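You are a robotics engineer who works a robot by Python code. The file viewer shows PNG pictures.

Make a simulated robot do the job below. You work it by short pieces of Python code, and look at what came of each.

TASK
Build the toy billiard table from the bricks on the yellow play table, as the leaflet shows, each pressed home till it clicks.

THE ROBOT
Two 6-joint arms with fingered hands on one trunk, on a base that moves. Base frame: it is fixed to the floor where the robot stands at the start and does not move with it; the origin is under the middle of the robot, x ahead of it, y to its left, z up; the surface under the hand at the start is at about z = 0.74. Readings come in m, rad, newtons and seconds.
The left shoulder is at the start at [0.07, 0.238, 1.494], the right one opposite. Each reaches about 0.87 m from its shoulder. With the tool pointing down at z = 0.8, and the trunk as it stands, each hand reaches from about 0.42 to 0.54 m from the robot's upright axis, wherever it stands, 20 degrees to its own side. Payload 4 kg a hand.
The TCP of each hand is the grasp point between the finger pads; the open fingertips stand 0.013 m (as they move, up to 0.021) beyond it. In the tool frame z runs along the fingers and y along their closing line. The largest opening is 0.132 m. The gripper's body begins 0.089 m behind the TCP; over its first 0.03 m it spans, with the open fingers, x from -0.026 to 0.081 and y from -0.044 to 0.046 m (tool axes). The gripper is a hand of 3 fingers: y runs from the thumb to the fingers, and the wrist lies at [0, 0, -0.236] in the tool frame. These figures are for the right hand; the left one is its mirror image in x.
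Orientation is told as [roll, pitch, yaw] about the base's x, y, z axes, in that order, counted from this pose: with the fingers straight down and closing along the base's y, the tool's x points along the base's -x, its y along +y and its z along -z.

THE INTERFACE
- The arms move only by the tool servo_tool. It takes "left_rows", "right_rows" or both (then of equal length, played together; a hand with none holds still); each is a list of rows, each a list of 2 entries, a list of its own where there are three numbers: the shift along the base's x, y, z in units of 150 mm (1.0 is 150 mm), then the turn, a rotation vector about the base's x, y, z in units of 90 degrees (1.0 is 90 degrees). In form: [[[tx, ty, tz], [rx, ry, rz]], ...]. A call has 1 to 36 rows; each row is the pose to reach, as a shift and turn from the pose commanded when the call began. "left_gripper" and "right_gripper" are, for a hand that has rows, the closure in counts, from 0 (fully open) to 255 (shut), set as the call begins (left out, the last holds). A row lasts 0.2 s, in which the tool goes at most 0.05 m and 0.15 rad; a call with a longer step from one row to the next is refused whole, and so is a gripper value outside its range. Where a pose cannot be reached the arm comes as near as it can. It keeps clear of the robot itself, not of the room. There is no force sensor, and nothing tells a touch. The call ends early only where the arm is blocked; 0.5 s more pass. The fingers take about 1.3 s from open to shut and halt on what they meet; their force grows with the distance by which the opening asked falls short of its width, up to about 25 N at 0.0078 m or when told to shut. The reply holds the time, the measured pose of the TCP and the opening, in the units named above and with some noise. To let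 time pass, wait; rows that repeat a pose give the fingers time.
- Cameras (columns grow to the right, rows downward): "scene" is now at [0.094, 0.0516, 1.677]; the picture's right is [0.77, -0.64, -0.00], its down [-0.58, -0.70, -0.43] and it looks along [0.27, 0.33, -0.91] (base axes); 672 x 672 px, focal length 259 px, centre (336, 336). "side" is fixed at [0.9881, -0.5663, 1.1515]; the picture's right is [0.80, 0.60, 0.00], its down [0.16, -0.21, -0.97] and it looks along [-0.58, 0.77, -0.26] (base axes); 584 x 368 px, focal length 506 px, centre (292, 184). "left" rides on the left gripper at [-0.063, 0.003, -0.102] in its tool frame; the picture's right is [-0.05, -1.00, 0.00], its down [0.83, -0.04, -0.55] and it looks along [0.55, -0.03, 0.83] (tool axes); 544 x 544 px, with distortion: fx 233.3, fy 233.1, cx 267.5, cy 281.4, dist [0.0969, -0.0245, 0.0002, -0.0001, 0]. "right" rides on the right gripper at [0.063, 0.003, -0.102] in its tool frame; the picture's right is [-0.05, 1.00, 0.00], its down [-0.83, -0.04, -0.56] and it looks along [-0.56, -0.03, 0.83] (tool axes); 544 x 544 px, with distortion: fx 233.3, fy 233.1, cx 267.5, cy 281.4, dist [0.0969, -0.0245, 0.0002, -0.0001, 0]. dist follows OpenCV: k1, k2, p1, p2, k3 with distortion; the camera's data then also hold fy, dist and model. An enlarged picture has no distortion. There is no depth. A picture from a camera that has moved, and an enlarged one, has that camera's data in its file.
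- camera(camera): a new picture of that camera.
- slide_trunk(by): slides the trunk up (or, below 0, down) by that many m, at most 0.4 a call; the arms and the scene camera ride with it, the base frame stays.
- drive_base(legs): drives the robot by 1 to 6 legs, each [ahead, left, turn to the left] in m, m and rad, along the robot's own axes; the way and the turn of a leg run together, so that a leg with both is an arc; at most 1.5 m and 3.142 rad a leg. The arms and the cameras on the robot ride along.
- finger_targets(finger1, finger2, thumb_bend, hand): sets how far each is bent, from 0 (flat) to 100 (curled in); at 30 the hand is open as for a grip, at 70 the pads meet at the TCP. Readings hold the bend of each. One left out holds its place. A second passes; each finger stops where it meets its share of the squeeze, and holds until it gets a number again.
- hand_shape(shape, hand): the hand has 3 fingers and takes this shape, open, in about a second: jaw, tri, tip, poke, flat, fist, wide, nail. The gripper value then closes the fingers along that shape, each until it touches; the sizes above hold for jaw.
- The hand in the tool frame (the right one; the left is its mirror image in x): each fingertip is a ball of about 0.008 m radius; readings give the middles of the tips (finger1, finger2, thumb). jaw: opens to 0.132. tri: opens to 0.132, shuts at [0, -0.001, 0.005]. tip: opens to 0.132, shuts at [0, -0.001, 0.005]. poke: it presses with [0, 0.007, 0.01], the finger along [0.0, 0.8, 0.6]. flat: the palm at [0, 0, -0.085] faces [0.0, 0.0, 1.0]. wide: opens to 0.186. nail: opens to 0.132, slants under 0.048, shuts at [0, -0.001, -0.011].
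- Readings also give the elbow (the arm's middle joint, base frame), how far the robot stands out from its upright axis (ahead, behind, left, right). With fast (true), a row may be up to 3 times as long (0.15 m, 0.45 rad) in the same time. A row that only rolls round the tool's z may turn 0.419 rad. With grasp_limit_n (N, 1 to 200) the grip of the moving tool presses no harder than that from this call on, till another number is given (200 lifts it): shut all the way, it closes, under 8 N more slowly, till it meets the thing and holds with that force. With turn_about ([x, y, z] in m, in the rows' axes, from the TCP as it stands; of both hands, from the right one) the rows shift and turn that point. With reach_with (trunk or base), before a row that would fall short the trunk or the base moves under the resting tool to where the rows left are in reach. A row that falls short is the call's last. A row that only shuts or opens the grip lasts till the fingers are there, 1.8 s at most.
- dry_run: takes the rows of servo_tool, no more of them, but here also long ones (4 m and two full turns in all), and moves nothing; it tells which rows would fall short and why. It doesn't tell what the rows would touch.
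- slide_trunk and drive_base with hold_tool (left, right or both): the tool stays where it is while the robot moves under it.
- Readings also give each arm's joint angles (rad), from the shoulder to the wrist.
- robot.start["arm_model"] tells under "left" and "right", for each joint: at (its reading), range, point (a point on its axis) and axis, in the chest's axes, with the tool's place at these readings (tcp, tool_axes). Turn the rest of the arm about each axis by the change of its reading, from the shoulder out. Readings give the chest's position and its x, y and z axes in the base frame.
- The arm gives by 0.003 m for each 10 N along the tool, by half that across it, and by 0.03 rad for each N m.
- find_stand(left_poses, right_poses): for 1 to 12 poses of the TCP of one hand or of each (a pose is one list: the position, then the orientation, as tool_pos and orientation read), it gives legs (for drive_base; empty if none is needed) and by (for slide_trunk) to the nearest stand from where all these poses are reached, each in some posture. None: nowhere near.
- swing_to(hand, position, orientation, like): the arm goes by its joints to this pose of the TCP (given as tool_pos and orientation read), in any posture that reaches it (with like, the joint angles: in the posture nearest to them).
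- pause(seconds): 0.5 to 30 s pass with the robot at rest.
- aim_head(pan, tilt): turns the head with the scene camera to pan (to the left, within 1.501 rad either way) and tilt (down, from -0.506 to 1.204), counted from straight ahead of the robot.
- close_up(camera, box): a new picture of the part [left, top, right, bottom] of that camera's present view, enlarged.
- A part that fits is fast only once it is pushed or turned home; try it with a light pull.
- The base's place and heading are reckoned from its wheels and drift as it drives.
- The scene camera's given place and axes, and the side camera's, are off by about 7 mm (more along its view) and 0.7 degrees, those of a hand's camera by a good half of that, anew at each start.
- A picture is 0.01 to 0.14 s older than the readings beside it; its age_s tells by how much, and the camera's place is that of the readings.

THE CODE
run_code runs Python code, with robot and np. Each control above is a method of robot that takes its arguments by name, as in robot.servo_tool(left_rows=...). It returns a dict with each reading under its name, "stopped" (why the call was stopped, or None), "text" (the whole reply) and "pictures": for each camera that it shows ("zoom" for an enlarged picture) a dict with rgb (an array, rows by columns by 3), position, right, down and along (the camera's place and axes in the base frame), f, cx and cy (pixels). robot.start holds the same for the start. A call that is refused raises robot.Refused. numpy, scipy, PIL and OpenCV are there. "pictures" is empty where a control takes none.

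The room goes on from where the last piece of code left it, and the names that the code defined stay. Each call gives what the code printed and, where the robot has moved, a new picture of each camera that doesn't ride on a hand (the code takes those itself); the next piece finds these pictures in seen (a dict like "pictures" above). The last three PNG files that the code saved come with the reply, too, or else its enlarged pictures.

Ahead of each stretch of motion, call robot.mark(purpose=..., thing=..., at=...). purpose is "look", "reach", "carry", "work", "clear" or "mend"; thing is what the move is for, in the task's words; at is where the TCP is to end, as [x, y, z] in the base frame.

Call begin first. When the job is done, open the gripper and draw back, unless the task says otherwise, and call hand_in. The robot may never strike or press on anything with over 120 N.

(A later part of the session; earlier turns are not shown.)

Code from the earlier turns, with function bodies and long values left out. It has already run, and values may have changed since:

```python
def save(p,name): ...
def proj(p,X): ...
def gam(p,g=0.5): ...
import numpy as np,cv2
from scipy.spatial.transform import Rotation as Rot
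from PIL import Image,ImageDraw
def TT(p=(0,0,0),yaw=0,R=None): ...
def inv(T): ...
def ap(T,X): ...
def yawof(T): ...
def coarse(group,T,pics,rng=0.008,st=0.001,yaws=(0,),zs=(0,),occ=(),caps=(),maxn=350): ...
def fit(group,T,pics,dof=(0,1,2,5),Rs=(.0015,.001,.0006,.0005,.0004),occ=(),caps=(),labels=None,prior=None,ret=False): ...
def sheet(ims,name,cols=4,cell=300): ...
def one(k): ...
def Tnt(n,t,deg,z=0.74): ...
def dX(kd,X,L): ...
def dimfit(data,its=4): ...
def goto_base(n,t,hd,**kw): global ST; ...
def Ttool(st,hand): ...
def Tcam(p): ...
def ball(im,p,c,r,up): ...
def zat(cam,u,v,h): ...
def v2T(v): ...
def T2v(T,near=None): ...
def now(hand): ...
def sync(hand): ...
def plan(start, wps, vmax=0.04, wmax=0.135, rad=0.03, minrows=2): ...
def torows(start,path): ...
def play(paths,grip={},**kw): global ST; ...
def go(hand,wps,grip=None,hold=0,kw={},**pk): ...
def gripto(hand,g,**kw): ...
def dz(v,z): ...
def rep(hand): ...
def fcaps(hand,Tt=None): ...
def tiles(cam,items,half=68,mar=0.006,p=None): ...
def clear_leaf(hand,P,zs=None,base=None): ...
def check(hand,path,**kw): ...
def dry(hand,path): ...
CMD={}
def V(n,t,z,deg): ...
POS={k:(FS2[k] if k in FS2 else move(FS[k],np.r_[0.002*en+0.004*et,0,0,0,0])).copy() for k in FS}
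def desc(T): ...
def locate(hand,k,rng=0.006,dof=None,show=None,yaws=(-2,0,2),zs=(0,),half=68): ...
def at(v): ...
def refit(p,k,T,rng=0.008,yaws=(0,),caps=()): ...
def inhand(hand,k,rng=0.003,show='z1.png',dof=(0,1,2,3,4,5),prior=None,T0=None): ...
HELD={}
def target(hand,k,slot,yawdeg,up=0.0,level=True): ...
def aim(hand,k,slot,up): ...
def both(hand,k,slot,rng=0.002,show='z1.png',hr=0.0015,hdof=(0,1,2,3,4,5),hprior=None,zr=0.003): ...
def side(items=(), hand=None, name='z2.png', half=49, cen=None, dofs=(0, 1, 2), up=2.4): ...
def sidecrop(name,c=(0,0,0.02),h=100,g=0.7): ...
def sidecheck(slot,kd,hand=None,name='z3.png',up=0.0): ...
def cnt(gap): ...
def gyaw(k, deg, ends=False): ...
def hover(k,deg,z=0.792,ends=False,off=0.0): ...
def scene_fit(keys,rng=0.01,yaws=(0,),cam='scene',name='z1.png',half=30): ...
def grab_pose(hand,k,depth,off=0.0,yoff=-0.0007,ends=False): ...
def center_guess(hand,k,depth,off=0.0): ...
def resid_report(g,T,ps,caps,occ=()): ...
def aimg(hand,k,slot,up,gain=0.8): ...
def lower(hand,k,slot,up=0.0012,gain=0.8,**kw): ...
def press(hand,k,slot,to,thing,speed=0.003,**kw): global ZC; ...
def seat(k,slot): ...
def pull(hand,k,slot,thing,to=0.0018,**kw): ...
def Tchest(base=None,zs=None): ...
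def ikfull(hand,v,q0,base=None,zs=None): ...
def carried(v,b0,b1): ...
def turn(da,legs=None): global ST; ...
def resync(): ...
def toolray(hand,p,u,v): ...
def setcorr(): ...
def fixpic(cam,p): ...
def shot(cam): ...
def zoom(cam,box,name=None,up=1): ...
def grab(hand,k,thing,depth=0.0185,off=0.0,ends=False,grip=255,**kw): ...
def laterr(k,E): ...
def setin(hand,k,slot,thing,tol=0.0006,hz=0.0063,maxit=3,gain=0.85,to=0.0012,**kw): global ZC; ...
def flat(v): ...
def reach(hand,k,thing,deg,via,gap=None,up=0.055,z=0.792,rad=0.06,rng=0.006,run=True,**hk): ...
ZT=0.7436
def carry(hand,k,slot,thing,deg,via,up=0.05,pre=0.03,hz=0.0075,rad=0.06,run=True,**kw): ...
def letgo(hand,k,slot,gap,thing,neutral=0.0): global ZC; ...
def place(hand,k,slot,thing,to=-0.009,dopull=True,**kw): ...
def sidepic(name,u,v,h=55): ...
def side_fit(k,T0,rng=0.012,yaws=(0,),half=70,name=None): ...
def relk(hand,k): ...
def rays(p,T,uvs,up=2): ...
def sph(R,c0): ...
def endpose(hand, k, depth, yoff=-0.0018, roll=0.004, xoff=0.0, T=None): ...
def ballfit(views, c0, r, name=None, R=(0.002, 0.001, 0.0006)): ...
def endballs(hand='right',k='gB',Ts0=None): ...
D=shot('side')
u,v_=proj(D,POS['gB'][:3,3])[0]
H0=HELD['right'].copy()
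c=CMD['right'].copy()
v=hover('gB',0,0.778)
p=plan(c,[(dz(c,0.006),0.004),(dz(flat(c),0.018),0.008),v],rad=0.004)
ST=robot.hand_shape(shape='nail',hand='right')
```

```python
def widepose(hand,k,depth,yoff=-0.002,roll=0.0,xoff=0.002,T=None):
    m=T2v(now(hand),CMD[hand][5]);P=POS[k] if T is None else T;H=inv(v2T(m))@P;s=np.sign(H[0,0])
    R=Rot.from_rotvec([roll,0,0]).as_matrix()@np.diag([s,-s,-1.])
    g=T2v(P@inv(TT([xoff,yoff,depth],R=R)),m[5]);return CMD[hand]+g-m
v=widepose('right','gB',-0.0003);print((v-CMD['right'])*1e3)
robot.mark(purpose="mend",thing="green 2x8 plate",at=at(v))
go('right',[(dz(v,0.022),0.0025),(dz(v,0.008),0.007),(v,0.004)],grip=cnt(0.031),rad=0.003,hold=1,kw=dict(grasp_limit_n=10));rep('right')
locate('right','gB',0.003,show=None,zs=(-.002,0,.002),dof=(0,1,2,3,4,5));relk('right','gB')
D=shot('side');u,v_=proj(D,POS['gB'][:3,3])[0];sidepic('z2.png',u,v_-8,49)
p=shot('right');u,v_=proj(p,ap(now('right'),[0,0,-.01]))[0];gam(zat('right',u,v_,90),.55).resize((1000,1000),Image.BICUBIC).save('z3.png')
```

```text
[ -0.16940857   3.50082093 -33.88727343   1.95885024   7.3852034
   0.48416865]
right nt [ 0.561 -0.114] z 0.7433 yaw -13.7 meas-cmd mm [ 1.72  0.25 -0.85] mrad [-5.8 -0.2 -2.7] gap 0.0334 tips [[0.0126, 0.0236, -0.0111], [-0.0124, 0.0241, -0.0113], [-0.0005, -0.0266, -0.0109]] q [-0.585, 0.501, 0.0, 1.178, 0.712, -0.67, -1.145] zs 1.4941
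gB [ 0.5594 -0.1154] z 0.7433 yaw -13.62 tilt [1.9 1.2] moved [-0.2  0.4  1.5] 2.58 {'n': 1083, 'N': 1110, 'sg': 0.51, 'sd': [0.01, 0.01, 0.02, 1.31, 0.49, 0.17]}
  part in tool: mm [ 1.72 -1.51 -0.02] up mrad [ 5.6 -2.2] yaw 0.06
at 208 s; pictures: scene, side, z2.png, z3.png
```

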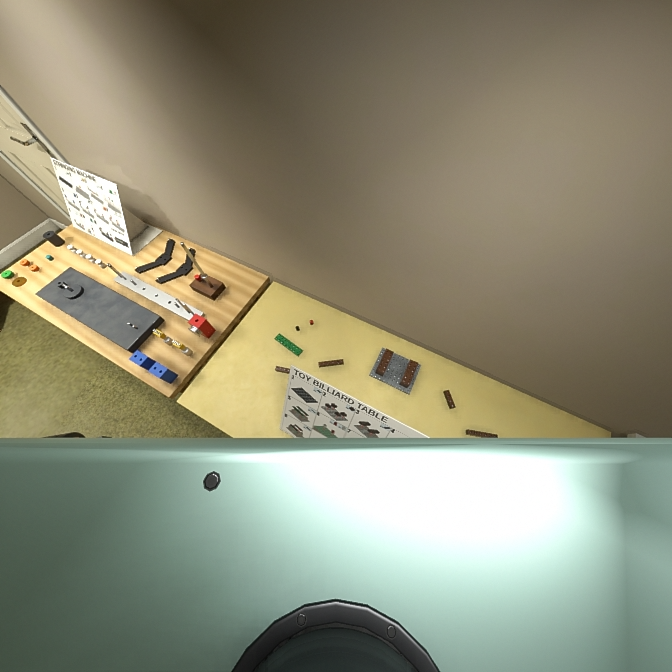

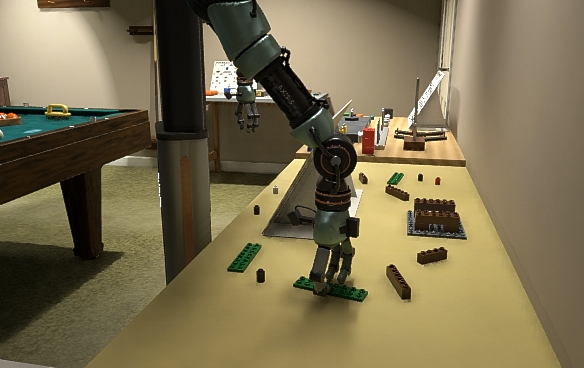

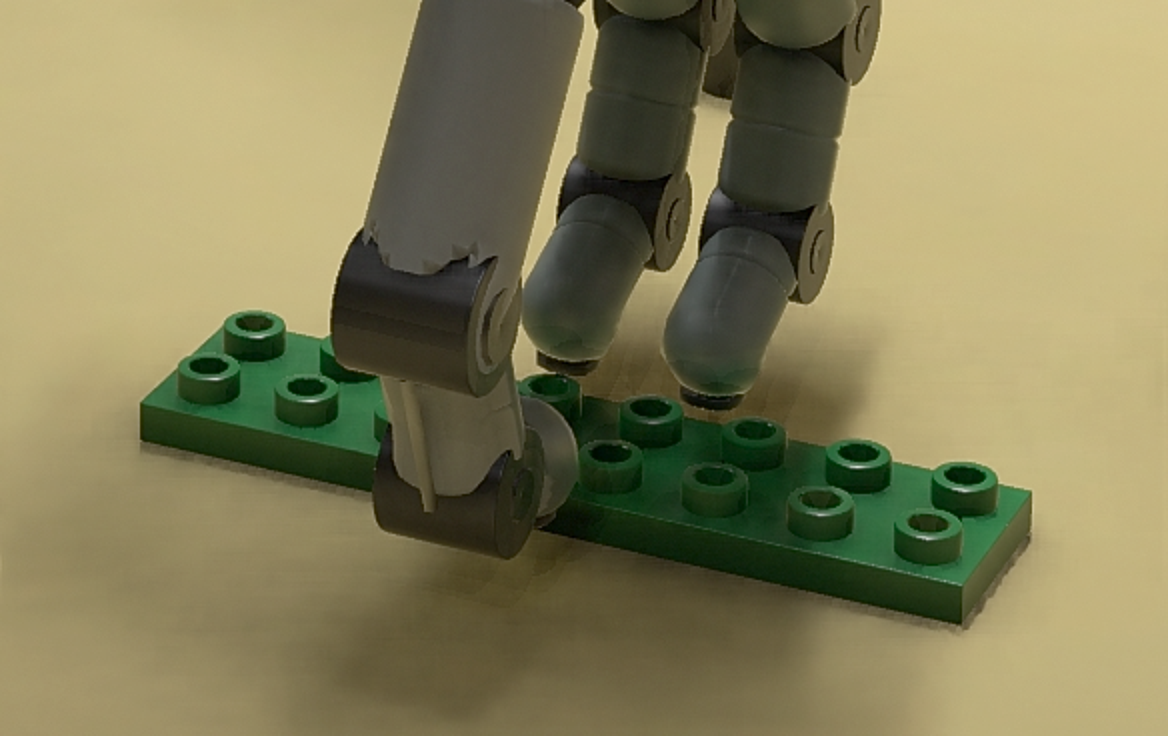

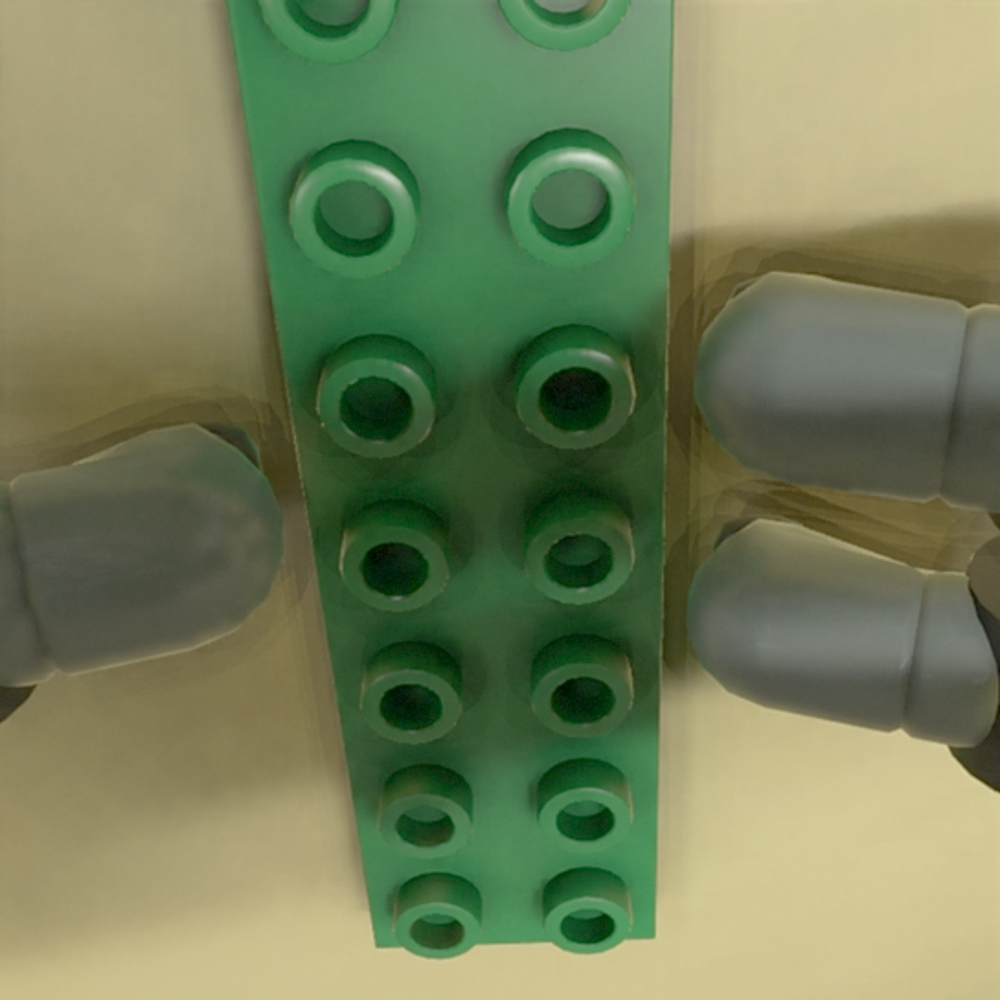

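```python
Tt=now('right');Th=POS['gB']
D=shot('side');u,v_=proj(D,POS['gB'][:3,3])[0];ps=zat('side',u,v_-8,49)
p=shot('right');u,v_=proj(p,ap(Tt,[0,0,-.01]))[0];ph=zat('right',u,v_,90)
Ts=TT(Th[:3,3]+[-.002,-.001,0],yawof(Th));Ts[2,3]=0.74;Ts,s=coarse(one('gB'),Ts,[ps],rng=0.004,st=.0005);Ts,i=fit(one('gB'),Ts,[ps],dof=(0,1,5));print(desc(Ts),i['n'],i['sg'])
def tri2(a,b):
    (o1,d1),(o2,d2)=a,b;A=np.stack([d1,-d2],1);t=np.linalg.lstsq(A,o2-o1,rcond=None)[0];P1=o1+t[0]*d1;P2=o2+t[1]*d2;print(((P1+P2)/2*1e3).round(1),'miss %.2f'%(np.linalg.norm(P1-P2)*1e3))
up=1000/544
tri2(rays(ph,Th,[(717,541)],up)[0],rays(ps,Ts,[(682,398)])[0])
tri2(rays(ph,Th,[(733,293)],up)[0],rays(ps,Ts,[(538,362)])[0])
for uv in[(688,407),(710,410),(732,409)]:
    o,d=rays(ps,Ts,[uv])[0]
    print(uv,[((o+d*(y-o[1])/d[1])*1e3).round(1) for y in(.020,.022,.024)])
for uv in[(258,465),(246,432)]:
    o,d=rays(ph,Th,[uv],up)[0];print(uv,[((o+d*(z-o[2])/d[2])*1e3).round(1) for z in(.003,.005,.007)])
for j,r,ah,as_ in ((2,.0092,(-90,80),(-80,40)),(1,.0079,(100,250),(20,200))):
    t=np.array(ST['right_fingertips'][j])+[.002,-.0015,-.004];c0=ap(inv(Th),ap(Tt,t))
    c,ims=ballfit([(ph,Th,ah),(ps,Ts,as_)],c0,r);print('ball',j,'guess',(c0*1e3).round(1),'fit',(c*1e3).round(2))
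gam(ps,.5).crop((240,130,420,290)).resize((1080,960),Image.BICUBIC).save('z1.png')
```

```text
[ 0.5587 -0.1161] z 0.7400 yaw -13.12 tilt [0. 0.] 933 0.78
[ 8.5 20.2  7.3] miss 0.58
[-15.2  20.7   7.6] miss 0.15
(688, 407) [array([ 9.3, 20. ,  5.9]), array([ 8.6, 22. ,  4.8]), array([ 7.8, 24. ,  3.8])]
(710, 410) [array([12.8, 20. ,  6.2]), array([12.1, 22. ,  5.1]), array([11.3, 24. ,  4.1])]
(732, 409) [array([16.2, 20. ,  7.1]), array([15.5, 22. ,  6. ]), array([14.8, 24. ,  5. ])]
(258, 465) [array([  1.4, -20.1,   3. ]), array([  0.2, -19.6,   5. ]), array([ -1.1, -19.1,   7. ])]
(246, 432) [array([ -2.1, -20.6,   3. ]), array([ -3.2, -20.1,   5. ]), array([ -4.4, -19.6,   7. ])]
ball 2 guess [  0.3 -26.6  14.9] fit [ 1.000e-02 -2.532e+01  1.588e+01]
ball 1 guess [12.2 24.1 15.2] fit [11.35 24.8  14.7 ]
at 208 s; pictures: z1.png
```

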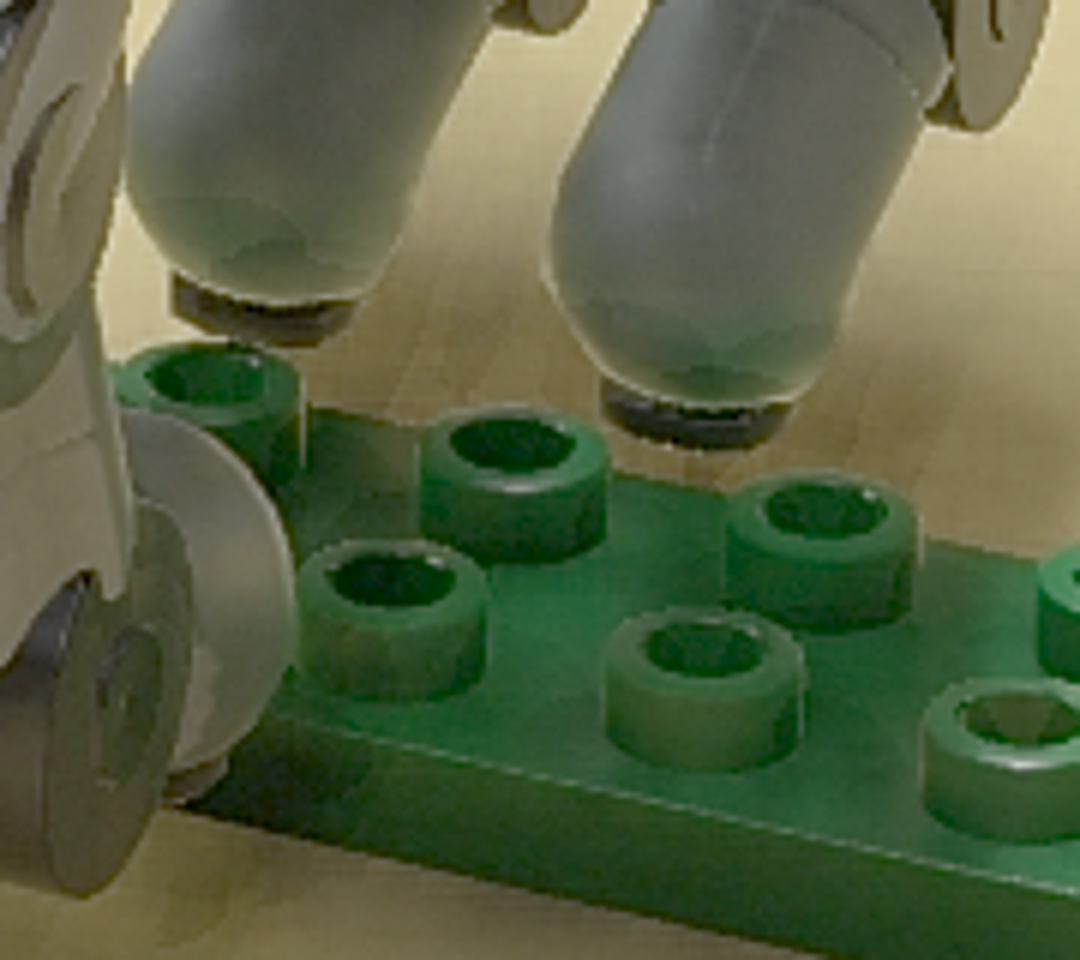

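```python
v=widepose('right','gB',-0.0028);c=CMD['right'];v=c+0.85*(v-c);v[2]=c[2]-0.0026;print((v-c)*1e3)
go('right',[(v,0.003)],hold=1)
locate('right','gB',0.002,show=None,zs=(-.001,0,.001),dof=(0,1,2,3,4,5));H=relk('right','gB')
gripto('right',255,grasp_limit_n=8);rep('right')
locate('right','gB',0.003,show=None,zs=(-.001,0,.001),dof=(0,1,2,3,4,5));HELD['right']=relk('right','gB')
D=shot('side');u,v_=proj(D,POS['gB'][:3,3])[0];sidepic('z2.png',u,v_-8,49)
p=shot('right');u,v_=proj(p,ap(now('right'),[0,0,-.01]))[0];gam(zat('right',u,v_,90),.55).resize((1000,1000),Image.BICUBIC).save('z3.png')
```

```text
[ 0.15353512  0.44504822 -2.6         1.83900367 -4.75949644  0.88579652]
gB [ 0.5603 -0.115 ] z 0.7439 yaw -13.72 tilt [ 1.6 -1.8] moved [0.6 0.7 0.6] 2.78 {'n': 1076, 'N': 1110, 'sg': 0.5, 'sd': [0.01, 0.01, 0.02, 1.26, 0.47, 0.17]}
  part in tool: mm [ 2.26 -1.13 -2.72] up mrad [-1.3  2.9] yaw 0.07
right nt [ 0.563 -0.114] z 0.7411 yaw -13.8 meas-cmd mm [ 2.88  0.21 -0.38] mrad [ 0.4 -1.8 -5.4] gap 0.0241 tips [[0.0122, 0.0192, -0.0109], [-0.0123, 0.0188, -0.0104], [-0.0006, -0.0238, -0.0114]] q [-0.579, 0.497, 0.0, 1.161, 0.723, -0.653, -1.162] zs 1.4941
gB [ 0.5601 -0.116 ] z 0.7441 yaw -13.76 tilt [3.4 8.1] moved [ 0.3 -1.   0.3] 2.75 {'n': 1043, 'N': 1061, 'sg': 0.52, 'sd': [0.01, 0.01, 0.02, 1.35, 0.5, 0.18]}
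  part in tool: mm [ 2.21 -2.13 -2.99] up mrad [-0.6 12.8] yaw 0.02
at 210 s; pictures: scene, side, z2.png, z3.png
```

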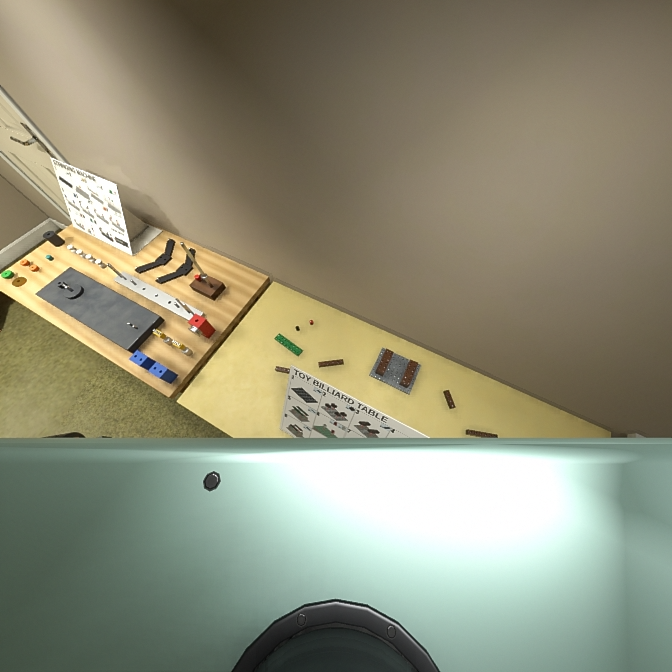

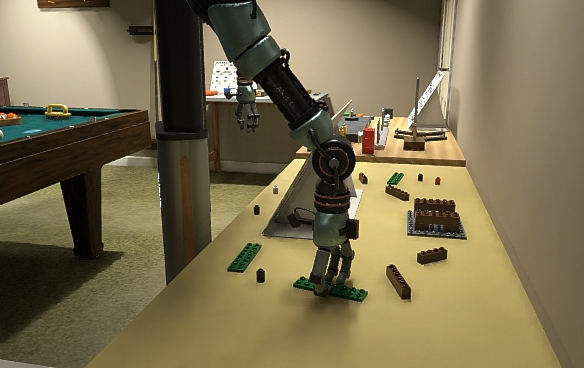

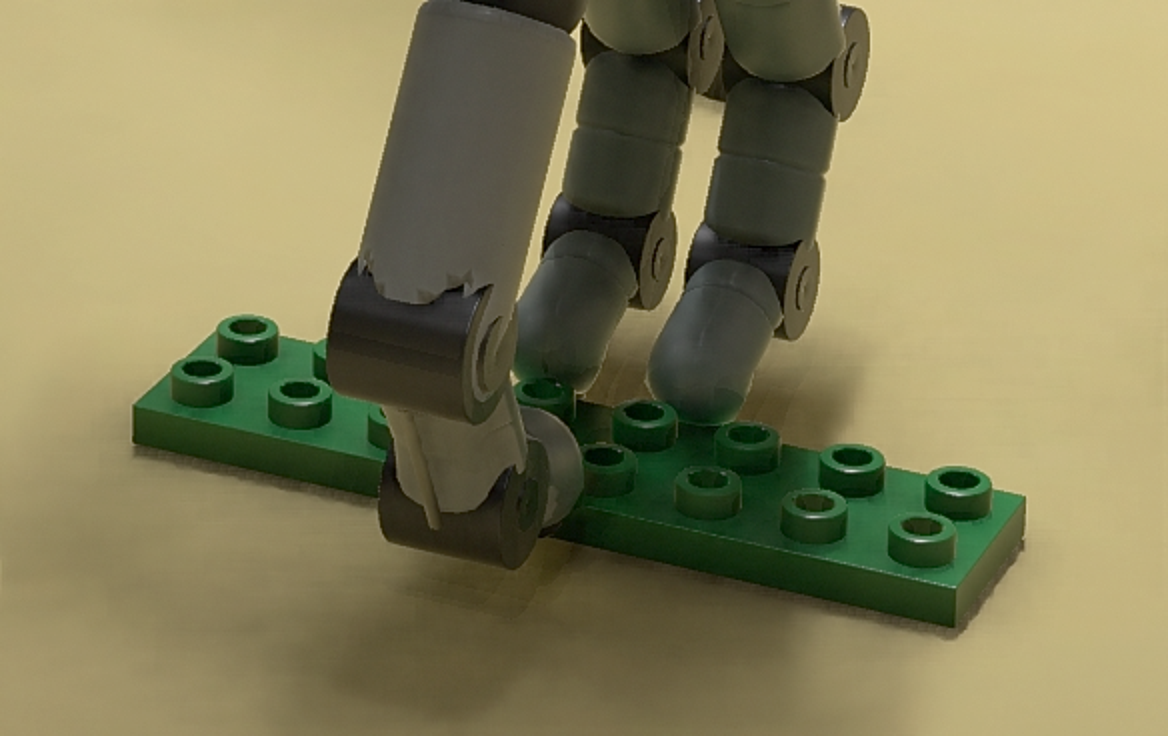

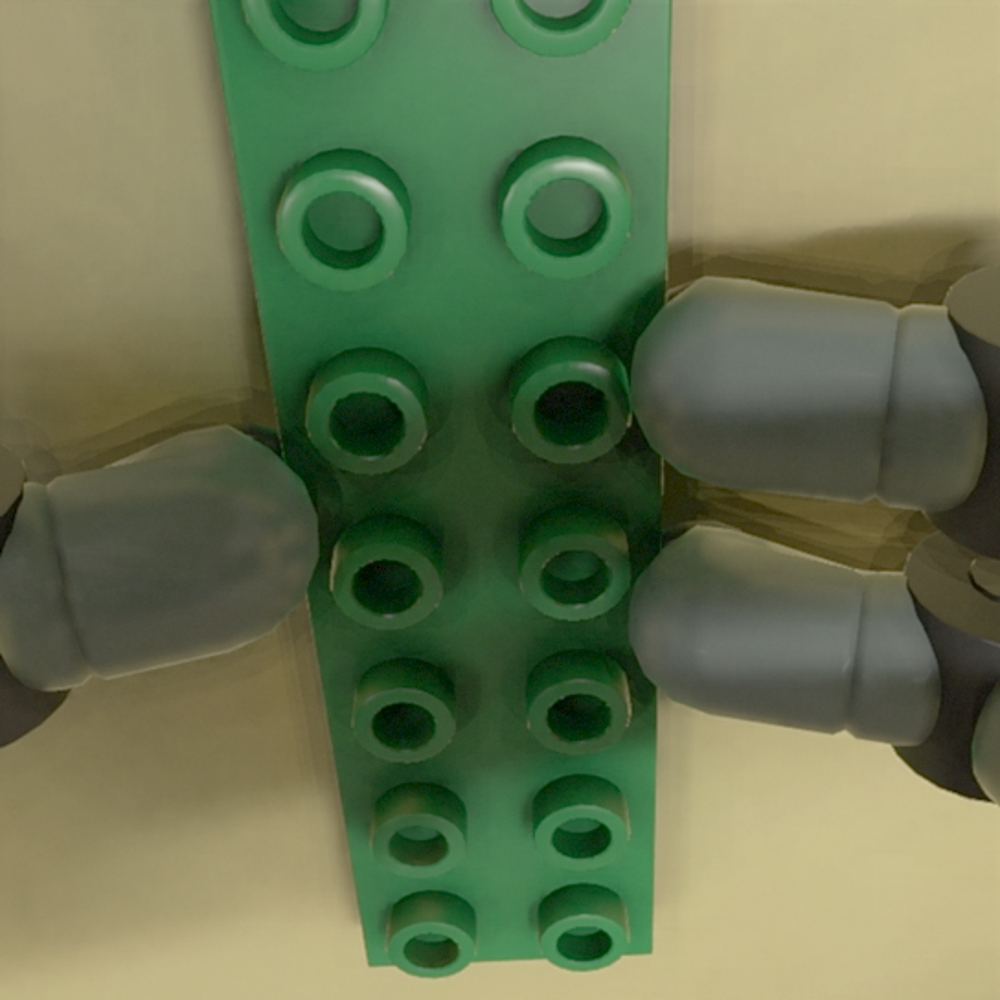

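```python
v=dz(CMD['right'],0.008);robot.mark(purpose="carry",thing="green 2x8 plate",at=at(v))
go('right',[(v,0.004)],hold=2);rep('right');inhand('right','gB',rng=0.002,show=None);inhand('right','gB',rng=0.001,show=None)
D=shot('side');u,v_=proj(D,POS['gB'][:3,3])[0];sidepic('z3.png',u,v_-12,49);print(ST['time_s'])
```

```text
right nt [ 0.562 -0.115] z 0.7486 yaw -13.7 meas-cmd mm [ 2.15 -0.29 -0.93] mrad [-0.6 -2.4 -4.1] gap 0.0226 tips [[0.0122, 0.0192, -0.0109], [-0.0123, 0.0188, -0.0104], [-0.0006, -0.0238, -0.0114]] q [-0.606, 0.511, 0.0, 1.21, 0.714, -0.667, -1.127] zs 1.4941
in hand gB pos mm [ 2.17 -2.33 -2.41] up in tool mrad [0.9 2. ] yaw 0.07 2.66 {'n': 1449, 'N': 1475, 'sg': 0.46, 'sd': [0.01, 0.01, 0.01, 0.72, 0.26, 0.09]} | world [ 0.5593 -0.1164] z 0.7510 yaw -13.64 tilt [-1. -1.]
in hand gB pos mm [ 2.2  -2.34 -2.43] up in tool mrad [0.2 2.1] yaw 0.05 0 {'n': 1296, 'N': 1329, 'sg': 0.57, 'sd': [0.01, 0.01, 0.02, 1.21, 0.45, 0.16]} | world [ 0.5592 -0.1164] z 0.7510 yaw -13.66 tilt [-0.3 -1.1]
211.4
at 211 s; pictures: scene, side, z3.png
```

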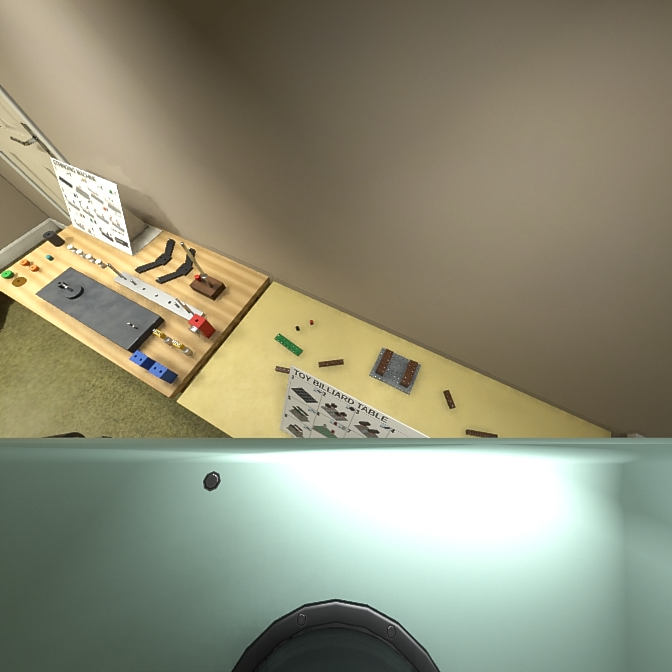

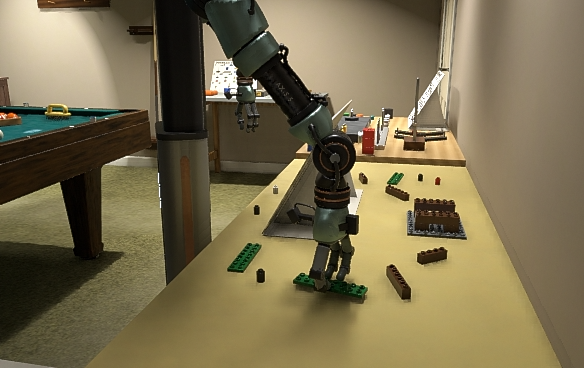

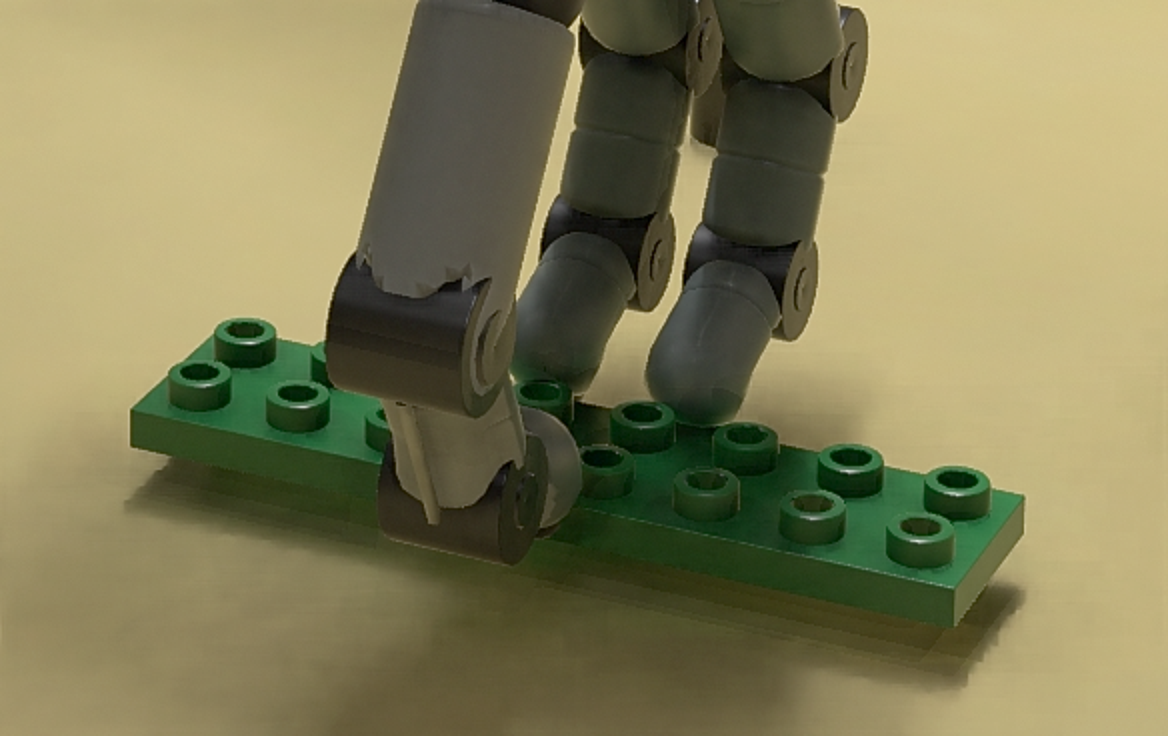

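```python
ST=robot.pause(seconds=1.0);inhand('right','gB',rng=0.001,show='z1.png');print(ST['time_s'],ST['right_finger_gap'],ST['right_fingertips'])
```

```text
in hand gB pos mm [ 2.2  -2.34 -2.41] up in tool mrad [0.3 2.4] yaw 0.05 0 {'n': 1295, 'N': 1328, 'sg': 0.58, 'sd': [0.01, 0.01, 0.02, 1.24, 0.46, 0.17]} | world [ 0.5592 -0.1166] z 0.7509 yaw -13.63 tilt [-0.1 -0.4]
212.4 0.0226 [[0.0122, 0.0192, -0.0109], [-0.0123, 0.0188, -0.0104], [-0.0006, -0.0238, -0.0114]]
at 212 s; pictures: scene, side, z1.png
```

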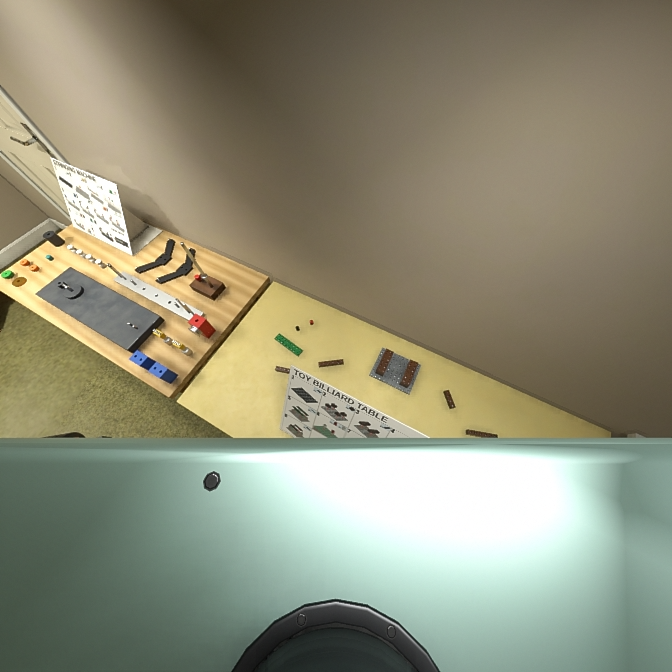

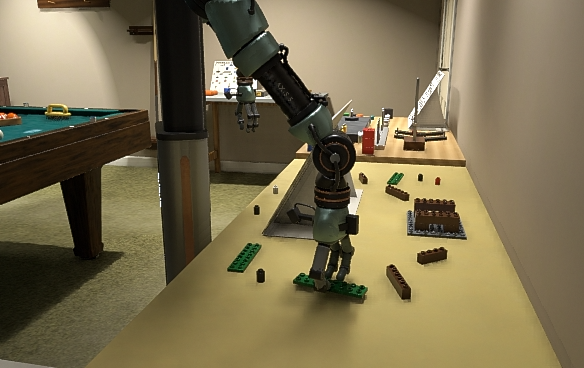

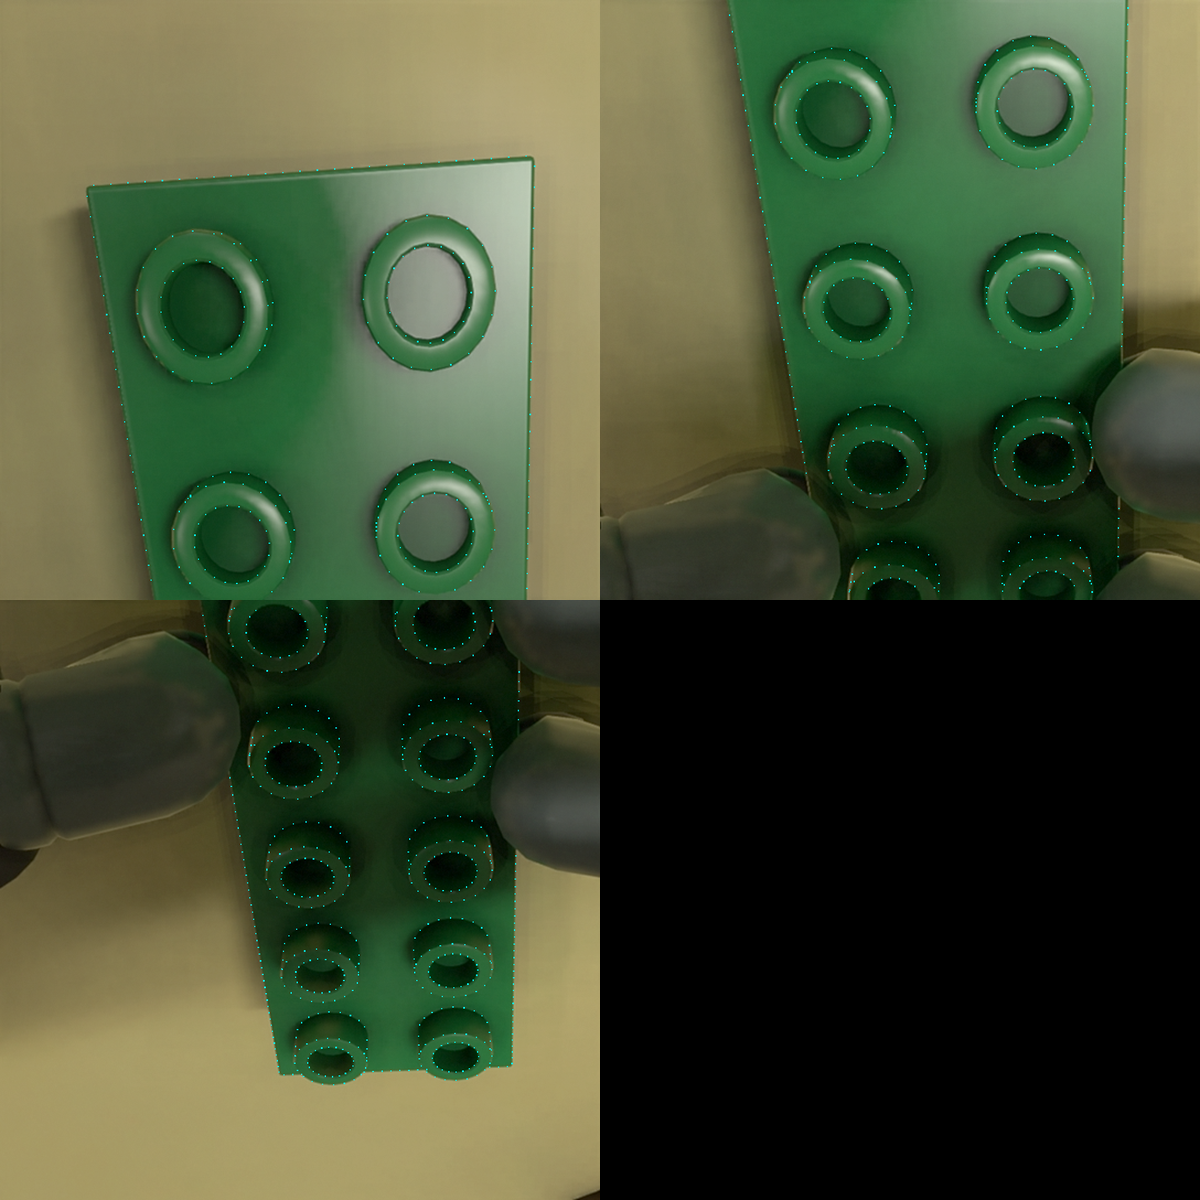

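```python
via=[V(0.67,0.02,0.83,38)]
POS['plate']=TT([*POS['plate'][:2,3],ZT],yawof(POS['plate']))
c=CMD['right'].copy();v=aim('right','gB','gM',0.008) ;v=target('right','gB','gM',90,up=0.008);v[:2]-=[0.002,0.0003]
p=plan(c,[(dz(c,0.045),0.016)]+via+[dz(v,0.025),(v,0.009)],rad=0.05,vmax=0.036,wmax=0.12);check('right',p)
robot.mark(purpose="carry",thing="green 2x8 plate",at=at(dz(v,-0.008)))
play({'right':np.vstack([p,p[-1:]])});rep('right')
E=both('right','gB','gM',rng=0.005);save(shot('right'),'z2.png')
```

```text
check right rows 22 ik err 0.000 arm clr 0.064 hand clr 0.093 qmin [-0.74 -0.04  0.91] qmax [0.23 0.61 1.57]
right nt [0.753 0.267] z 0.7923 yaw 90.6 meas-cmd mm [ 1.69  0.06 -1.71] mrad [ 0.5 -3.3 -0.6] gap 0.0227 tips [[0.0122, 0.0181, -0.0114], [-0.0123, 0.0188, -0.0104], [-0.0002, -0.0213, -0.0116]] q [0.234, -0.037, 0.0, 0.902, -0.035, -1.136, -2.637] zs 1.4938
plate [0.7562 0.265 ] z 0.7433 yaw 90.75 tilt [0.7 1.5] moved [ 0.12  0.41 -0.33] 1757 1824 0.65 | held [ 2.28 -2.48 -2.55] slip [ 0.09 -0.14 -0.13] 1263 1298 0.73 [0.01, 0.02, 0.03, 0.82, 1.43, 0.21]
  >>> part in slot frame: xyz mm [-0.58  0.56  6.74] yaw 0.10 tilt mrad [  0.6 -15. ]  tool meas-cmd [ 1.69  0.06 -1.71  0.5  -3.28 -0.59]
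at 218 s; pictures: scene, side, z1.png, z2.png
```

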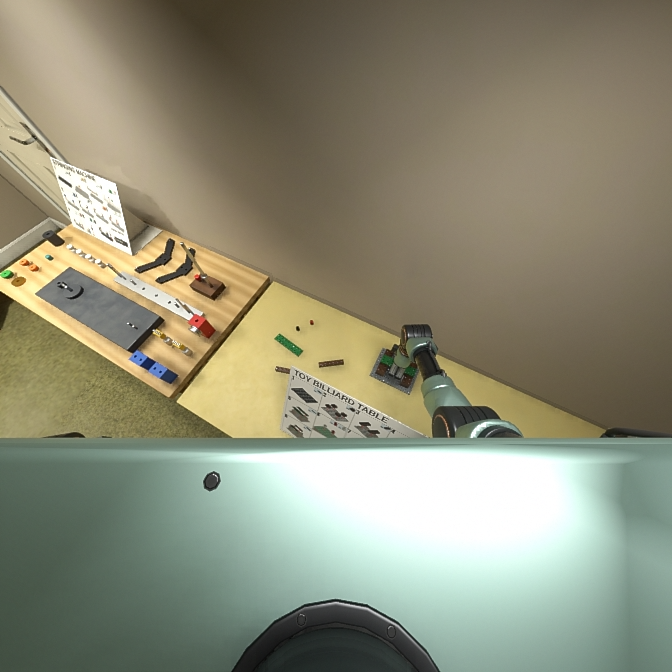

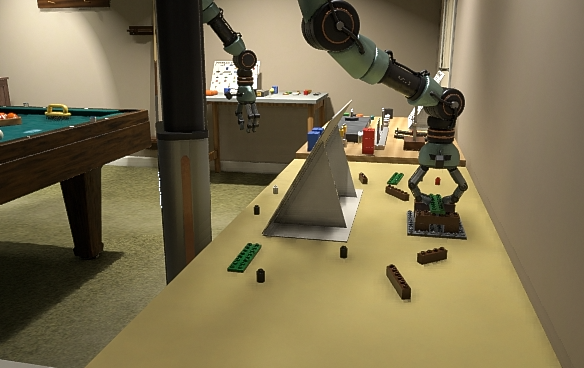

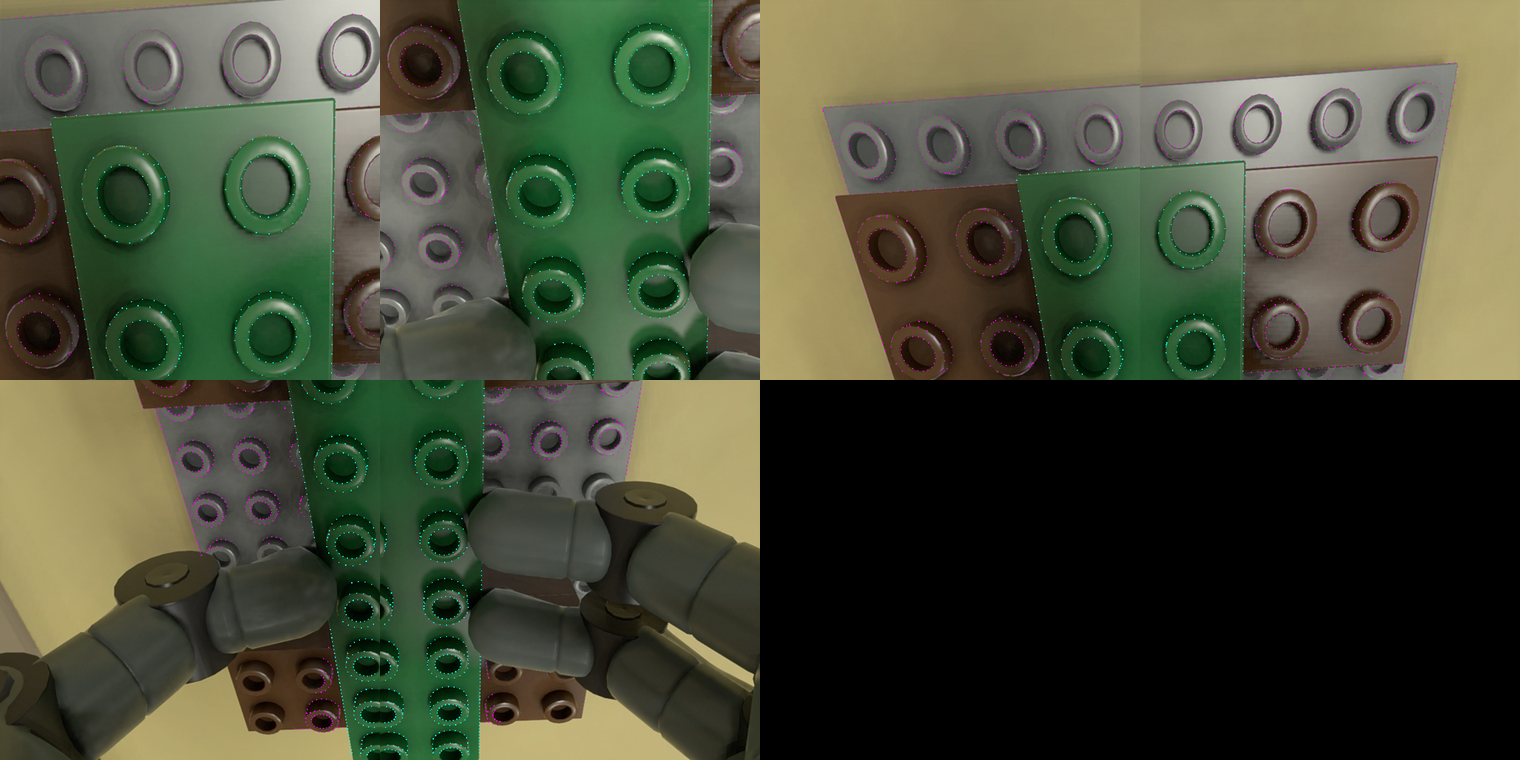

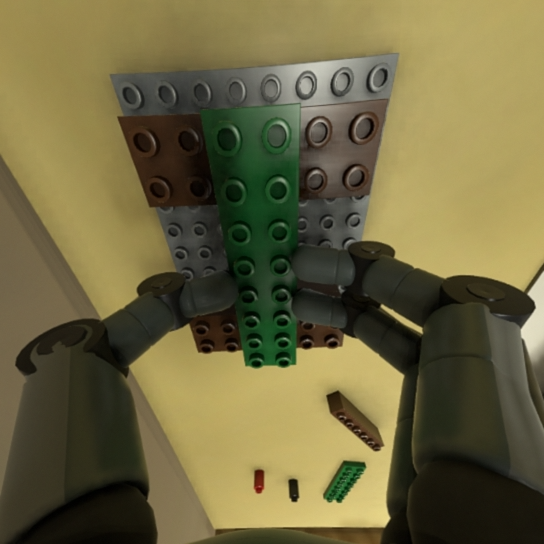

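```python
ok=setin('right','gB','gM','green 2x8 plate',tol=0.0006,hz=0.006,to=0.0015);print(ok);rep('right')
D=shot('side');u,v_=proj(D,POS['plate'][:3,3]+[0,0,.045])[0];sidepic('z3.png',u,v_,49);
```

```text
plate [0.7564 0.2646] z 0.7431 yaw 90.78 tilt [0.9 1.5] moved [ 0.33 -0.26 -0.21] 1701 1787 0.65 | held [ 2.26 -2.47 -2.53] slip [-0.02  0.01  0.02] 1267 1301 0.72 [0.01, 0.02, 0.03, 0.8, 1.41, 0.21]
  >>> part in slot frame: xyz mm [-0.15 -0.16  6.27] yaw 0.08 tilt mrad [-0.5 -2.7]  tool meas-cmd [ 2.28 -0.17 -1.63  0.17 -3.73  1.16]
plate [0.756  0.2656] z 0.7438 yaw 90.75 tilt [-0.3  1.2] moved [-0.72  0.78  0.73] 1715 1796 0.66 | held [ 2.26 -2.41 -2.77] slip [-0.    0.07 -0.24] 1272 1310 0.71 [0.01, 0.01, 0.02, 0.79, 1.39, 0.21]
  >>> part in slot frame: xyz mm [-0.05 -0.01  3.59] yaw 0.01 tilt mrad [1.  1.1]  tool meas-cmd [ 1.58  0.58  0.96  1.02 -4.2   0.79]
True
right nt [0.754 0.268] z 0.7894 yaw 90.5 meas-cmd mm [1.58 0.58 0.96] mrad [ 1.  -4.2  0.8] gap 0.0232 tips [[0.0115, 0.0187, -0.0107], [-0.0123, 0.0188, -0.0104], [-0.0002, -0.0213, -0.0116]] q [0.237, -0.04, 0.0, 0.883, -0.045, -1.108, -2.632] zs 1.4938
at 220 s; pictures: scene, side, z1.png, z3.png
```

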